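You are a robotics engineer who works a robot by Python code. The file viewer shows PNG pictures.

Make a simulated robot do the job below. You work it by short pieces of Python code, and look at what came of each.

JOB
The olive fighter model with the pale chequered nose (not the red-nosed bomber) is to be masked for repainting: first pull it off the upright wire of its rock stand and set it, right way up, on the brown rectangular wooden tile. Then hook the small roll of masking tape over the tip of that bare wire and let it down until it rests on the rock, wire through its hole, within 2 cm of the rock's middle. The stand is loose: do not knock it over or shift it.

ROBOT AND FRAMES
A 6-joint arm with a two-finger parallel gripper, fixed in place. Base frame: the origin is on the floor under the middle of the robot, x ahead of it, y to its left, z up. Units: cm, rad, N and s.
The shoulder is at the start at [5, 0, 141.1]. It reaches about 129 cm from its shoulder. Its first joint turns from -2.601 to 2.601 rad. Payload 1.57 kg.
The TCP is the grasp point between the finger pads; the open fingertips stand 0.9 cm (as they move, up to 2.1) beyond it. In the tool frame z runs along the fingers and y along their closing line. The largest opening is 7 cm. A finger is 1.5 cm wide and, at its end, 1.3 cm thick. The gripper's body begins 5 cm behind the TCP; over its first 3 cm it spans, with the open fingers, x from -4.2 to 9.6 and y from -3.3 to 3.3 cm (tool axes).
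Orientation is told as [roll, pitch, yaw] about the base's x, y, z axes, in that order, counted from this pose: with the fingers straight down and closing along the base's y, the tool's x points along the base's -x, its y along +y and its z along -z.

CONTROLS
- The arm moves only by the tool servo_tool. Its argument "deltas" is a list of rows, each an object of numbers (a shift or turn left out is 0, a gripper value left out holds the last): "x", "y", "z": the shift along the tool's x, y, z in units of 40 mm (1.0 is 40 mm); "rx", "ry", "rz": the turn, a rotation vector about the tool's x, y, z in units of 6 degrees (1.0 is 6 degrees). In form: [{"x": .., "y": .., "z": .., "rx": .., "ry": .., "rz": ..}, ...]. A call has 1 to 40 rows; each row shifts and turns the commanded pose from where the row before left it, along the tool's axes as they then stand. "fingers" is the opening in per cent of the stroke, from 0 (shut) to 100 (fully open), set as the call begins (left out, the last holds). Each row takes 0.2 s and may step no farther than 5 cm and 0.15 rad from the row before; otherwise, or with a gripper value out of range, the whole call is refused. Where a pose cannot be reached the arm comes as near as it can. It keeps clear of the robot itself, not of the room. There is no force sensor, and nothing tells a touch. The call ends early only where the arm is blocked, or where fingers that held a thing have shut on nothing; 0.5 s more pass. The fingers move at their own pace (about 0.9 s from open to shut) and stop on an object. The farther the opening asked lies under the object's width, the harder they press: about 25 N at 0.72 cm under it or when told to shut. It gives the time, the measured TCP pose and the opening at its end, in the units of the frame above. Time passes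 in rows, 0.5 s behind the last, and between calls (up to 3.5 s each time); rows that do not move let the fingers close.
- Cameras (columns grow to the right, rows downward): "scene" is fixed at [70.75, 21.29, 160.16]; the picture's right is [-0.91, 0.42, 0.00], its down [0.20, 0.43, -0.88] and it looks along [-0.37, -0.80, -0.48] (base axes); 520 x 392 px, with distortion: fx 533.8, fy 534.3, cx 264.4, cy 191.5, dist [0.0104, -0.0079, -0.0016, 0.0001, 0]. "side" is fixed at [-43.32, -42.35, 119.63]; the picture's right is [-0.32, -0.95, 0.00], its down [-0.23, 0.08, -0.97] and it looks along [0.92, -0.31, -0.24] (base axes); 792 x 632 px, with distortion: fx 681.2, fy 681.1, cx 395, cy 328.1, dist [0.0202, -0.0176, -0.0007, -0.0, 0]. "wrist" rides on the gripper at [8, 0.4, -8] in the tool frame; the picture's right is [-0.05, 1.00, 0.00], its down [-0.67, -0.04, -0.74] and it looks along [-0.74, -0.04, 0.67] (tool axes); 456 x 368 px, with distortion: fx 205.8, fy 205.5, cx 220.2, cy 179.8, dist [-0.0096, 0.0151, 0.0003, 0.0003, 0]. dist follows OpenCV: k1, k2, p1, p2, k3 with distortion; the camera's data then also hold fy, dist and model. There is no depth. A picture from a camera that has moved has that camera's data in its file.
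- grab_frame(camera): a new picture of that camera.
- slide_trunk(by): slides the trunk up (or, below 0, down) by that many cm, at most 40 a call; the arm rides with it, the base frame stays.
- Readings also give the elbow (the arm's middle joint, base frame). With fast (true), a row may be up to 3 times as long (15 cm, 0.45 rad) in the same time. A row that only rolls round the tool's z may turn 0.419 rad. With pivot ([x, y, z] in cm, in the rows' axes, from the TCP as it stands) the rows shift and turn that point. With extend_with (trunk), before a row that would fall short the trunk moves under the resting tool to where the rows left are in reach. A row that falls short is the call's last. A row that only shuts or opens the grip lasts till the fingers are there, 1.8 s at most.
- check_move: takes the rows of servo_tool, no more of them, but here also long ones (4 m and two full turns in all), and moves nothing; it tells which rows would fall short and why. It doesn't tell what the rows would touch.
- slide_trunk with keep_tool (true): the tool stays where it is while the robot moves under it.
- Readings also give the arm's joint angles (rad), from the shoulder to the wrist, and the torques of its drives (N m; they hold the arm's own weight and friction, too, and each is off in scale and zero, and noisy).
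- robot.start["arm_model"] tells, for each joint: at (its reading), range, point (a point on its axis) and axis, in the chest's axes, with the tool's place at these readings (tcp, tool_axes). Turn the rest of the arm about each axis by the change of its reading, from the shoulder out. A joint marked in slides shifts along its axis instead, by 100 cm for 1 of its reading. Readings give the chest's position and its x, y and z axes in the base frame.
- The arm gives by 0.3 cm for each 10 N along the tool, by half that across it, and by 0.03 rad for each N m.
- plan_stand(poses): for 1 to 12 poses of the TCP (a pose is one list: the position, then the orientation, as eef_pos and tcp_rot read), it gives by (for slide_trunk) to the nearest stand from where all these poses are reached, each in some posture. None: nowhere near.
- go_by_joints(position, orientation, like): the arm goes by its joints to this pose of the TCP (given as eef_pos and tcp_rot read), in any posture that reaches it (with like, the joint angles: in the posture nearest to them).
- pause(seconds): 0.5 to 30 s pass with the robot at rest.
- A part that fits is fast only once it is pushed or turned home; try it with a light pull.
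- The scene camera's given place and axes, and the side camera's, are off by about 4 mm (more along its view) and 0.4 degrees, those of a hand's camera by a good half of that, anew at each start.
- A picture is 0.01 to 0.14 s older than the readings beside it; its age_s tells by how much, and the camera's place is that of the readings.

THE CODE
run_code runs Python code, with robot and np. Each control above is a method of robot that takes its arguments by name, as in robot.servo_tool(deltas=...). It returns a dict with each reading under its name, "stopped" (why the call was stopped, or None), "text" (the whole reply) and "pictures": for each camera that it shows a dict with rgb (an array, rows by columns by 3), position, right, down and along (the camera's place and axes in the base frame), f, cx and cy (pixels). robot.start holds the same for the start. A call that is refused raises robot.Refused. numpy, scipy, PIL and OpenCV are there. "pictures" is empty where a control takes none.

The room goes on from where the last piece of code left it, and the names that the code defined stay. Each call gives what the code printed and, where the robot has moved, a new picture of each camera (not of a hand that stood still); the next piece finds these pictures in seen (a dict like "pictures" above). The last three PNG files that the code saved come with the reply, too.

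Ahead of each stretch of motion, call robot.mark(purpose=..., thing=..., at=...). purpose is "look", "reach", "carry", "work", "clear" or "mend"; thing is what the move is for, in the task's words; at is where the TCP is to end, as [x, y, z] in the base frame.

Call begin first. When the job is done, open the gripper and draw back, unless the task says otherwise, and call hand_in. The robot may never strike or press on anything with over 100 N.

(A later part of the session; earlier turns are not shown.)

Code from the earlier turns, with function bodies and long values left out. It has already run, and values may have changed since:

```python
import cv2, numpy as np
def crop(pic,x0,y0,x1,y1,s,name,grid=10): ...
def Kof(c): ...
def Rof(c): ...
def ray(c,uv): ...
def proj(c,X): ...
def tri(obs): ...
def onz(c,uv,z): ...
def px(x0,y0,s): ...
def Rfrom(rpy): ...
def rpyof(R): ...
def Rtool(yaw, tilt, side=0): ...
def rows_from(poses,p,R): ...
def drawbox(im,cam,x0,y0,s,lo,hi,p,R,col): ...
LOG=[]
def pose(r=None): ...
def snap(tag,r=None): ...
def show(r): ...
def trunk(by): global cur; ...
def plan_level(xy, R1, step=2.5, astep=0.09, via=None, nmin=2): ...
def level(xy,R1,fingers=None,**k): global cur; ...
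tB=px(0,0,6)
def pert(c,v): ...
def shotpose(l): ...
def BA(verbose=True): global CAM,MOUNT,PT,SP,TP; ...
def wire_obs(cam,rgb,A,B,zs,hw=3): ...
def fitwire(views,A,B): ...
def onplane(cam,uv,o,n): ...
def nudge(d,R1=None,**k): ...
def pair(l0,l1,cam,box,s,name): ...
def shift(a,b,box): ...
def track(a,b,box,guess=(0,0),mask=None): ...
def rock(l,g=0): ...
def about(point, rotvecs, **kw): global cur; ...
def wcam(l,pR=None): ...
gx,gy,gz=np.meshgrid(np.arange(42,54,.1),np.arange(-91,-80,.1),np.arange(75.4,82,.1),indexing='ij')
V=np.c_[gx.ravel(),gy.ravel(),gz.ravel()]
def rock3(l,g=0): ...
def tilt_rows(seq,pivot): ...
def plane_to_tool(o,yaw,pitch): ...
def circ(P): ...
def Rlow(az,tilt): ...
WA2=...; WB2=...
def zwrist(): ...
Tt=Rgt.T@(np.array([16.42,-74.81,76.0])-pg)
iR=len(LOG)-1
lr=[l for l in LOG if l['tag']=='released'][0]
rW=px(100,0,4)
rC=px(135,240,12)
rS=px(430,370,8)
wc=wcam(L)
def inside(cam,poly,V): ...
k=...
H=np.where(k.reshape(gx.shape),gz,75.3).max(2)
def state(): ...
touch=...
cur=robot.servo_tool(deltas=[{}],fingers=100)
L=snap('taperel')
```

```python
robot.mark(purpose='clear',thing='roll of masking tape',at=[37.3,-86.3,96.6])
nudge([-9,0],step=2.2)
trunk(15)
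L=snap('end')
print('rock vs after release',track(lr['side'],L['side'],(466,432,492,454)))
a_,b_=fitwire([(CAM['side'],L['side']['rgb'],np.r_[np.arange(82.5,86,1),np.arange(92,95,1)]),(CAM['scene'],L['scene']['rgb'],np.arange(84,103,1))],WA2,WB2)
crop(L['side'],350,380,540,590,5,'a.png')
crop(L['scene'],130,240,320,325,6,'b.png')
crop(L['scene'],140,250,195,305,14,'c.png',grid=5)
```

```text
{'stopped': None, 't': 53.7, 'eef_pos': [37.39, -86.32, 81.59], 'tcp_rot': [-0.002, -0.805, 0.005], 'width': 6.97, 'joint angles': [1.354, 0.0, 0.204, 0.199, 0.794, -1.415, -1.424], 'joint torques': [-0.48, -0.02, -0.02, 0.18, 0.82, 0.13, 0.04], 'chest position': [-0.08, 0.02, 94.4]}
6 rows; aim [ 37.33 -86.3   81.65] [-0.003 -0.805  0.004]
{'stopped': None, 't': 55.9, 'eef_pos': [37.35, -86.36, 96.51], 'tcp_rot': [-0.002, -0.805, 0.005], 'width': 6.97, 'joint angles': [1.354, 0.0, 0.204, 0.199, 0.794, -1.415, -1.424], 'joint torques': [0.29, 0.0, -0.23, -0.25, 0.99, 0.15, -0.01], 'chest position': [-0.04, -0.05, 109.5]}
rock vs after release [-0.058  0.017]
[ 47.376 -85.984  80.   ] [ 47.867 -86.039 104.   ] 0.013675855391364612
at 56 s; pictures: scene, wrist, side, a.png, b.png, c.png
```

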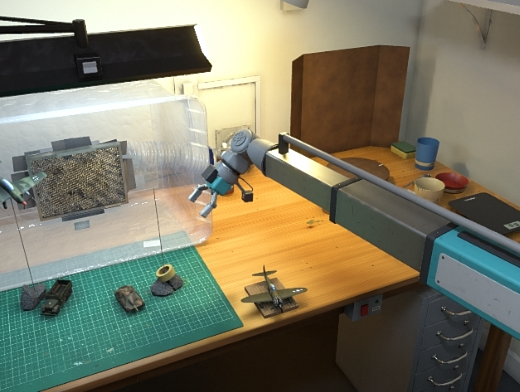

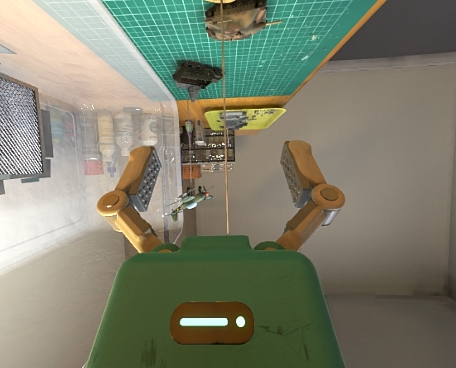

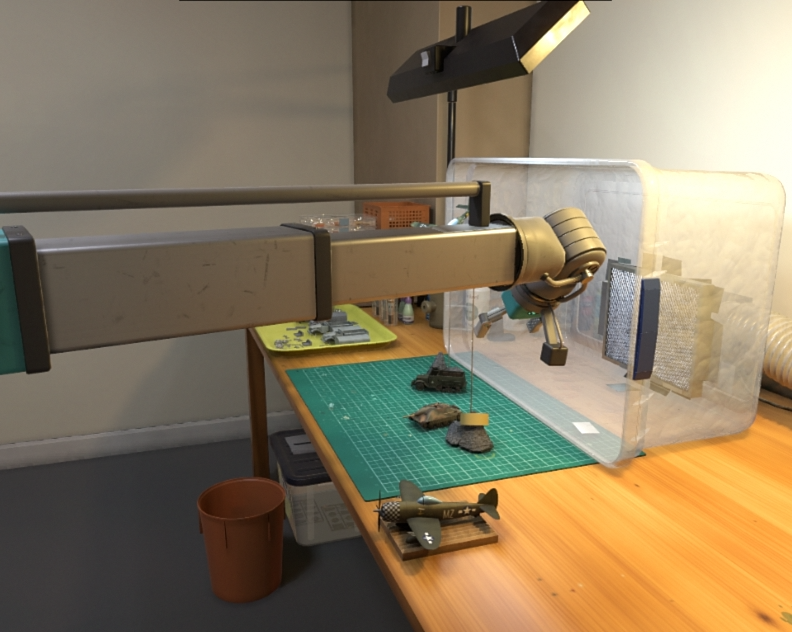

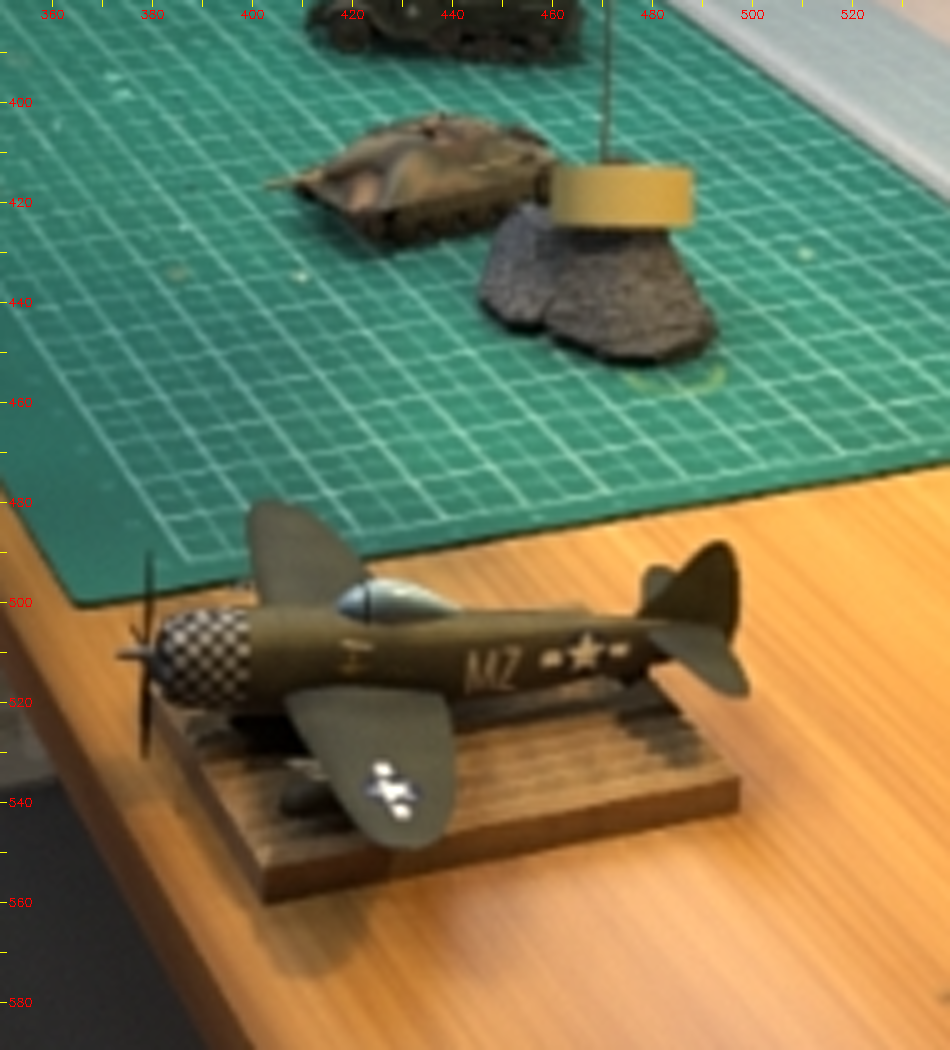

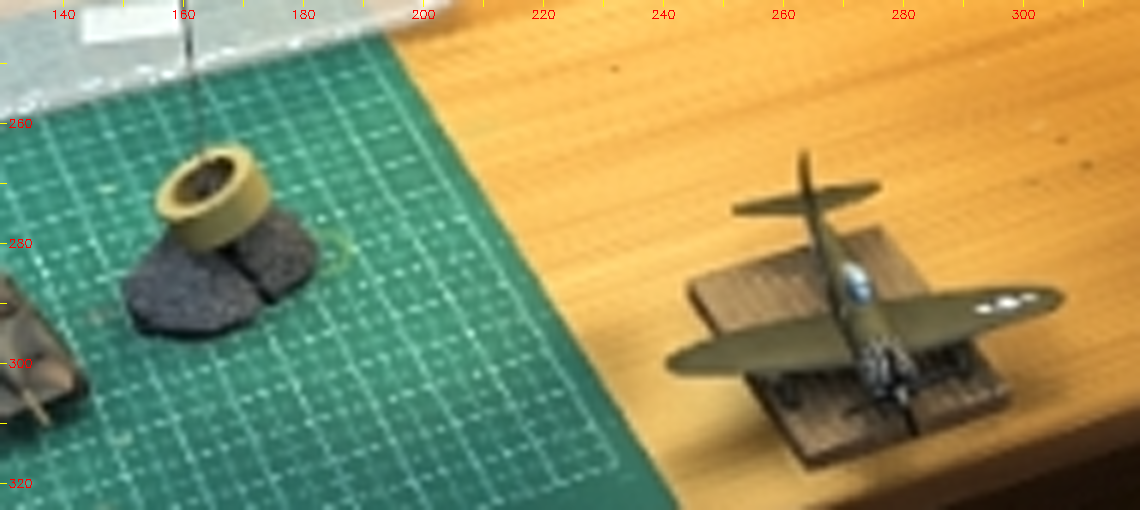

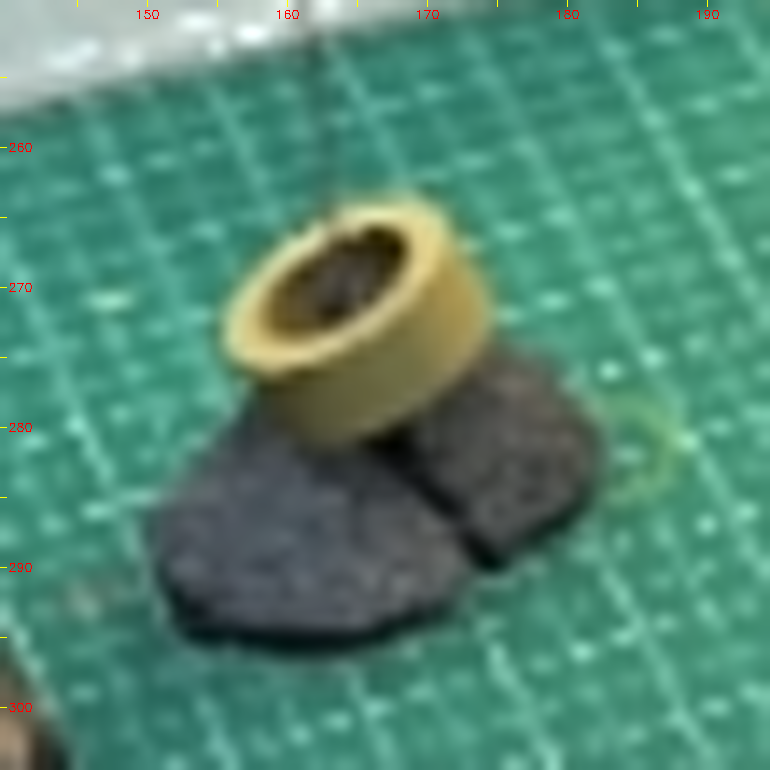

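```python
eS=px(350,380,5);eC=px(140,250,14)
T,e=tri([(CAM['side'],eS(622,197)),(CAM['scene'],eC(357,322))]);print('tape centre',T,e)
foot=np.array([onz(CAM['scene'],eC(*u),z) for u,z in [((143,530),76.3),((185,640),75.4),((310,655),75.4),((495,570),75.4),((603,450),76.2)]]+[onz(CAM['side'],eS(*u),z) for u,z in [((717,328),76.2),((650,364),75.4),((479,300),76.1)]])
mid=(foot.min(0)+foot.max(0))/2;print('rock middle',mid[:2],'tape offset',np.linalg.norm((T-mid)[:2]),'from wire',np.linalg.norm((T-a_)[:2]))
print('stand shift',a_[:2]-[47.371,-85.325])
print('tape drift',track(LOG[-2]['side'],L['side'],(470,411,490,427)),'fighter drift',track(lr['side'],L['side'],(440,500,480,518)))
```

```text
tape centre [ 47.117 -86.481  79.495] [array([-0., -0.]), array([ 0., -0.])]
rock middle [ 47.258 -85.247] tape offset 1.242055486976319 from wire 0.5609110515388368
stand shift [ 0.005 -0.659]
tape drift [-0.616  0.133] fighter drift [ 0.    -0.009]
at 56 s; pictures: none, as the robot has not moved
```

```python
cur=robot.pause(seconds=1.5);L2=snap('end2')
print(track(L['side'],L2['side'],(462,411,490,427)),track(L['scene'],L2['scene'],(155,263,175,282)))
```

```text
[-0.002 -0.004] [-0.     0.002]
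at 57 s; pictures: scene, wrist, side
```

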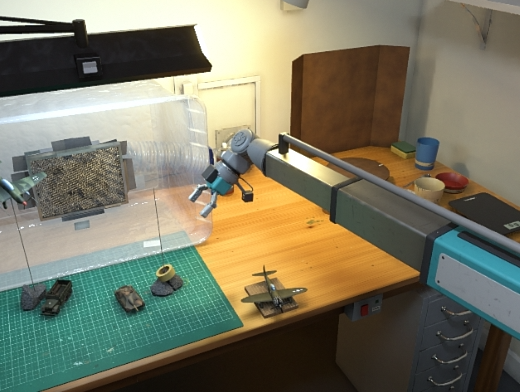

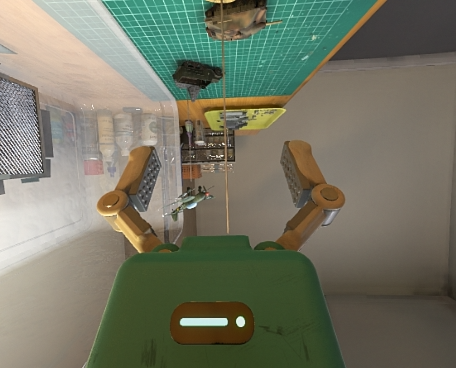

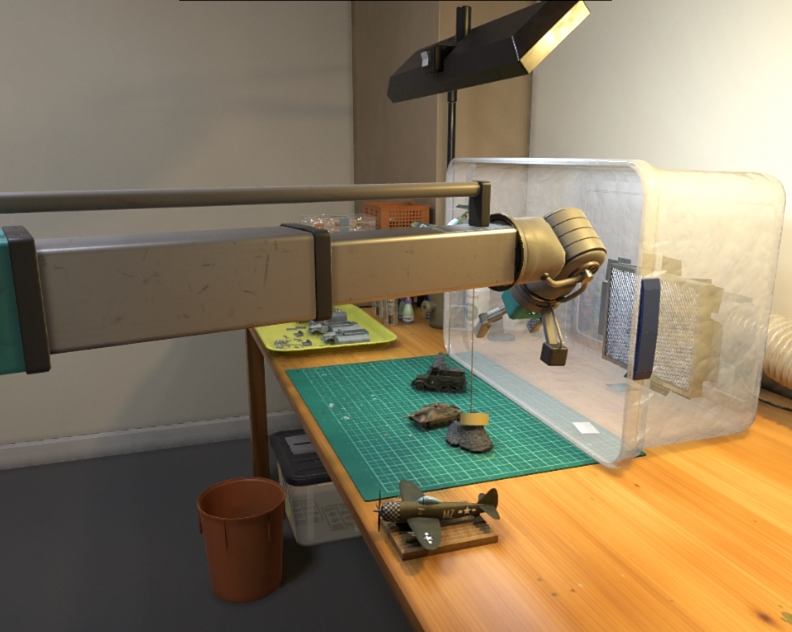

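Request:
hand_in()

```text
Handed in.
```

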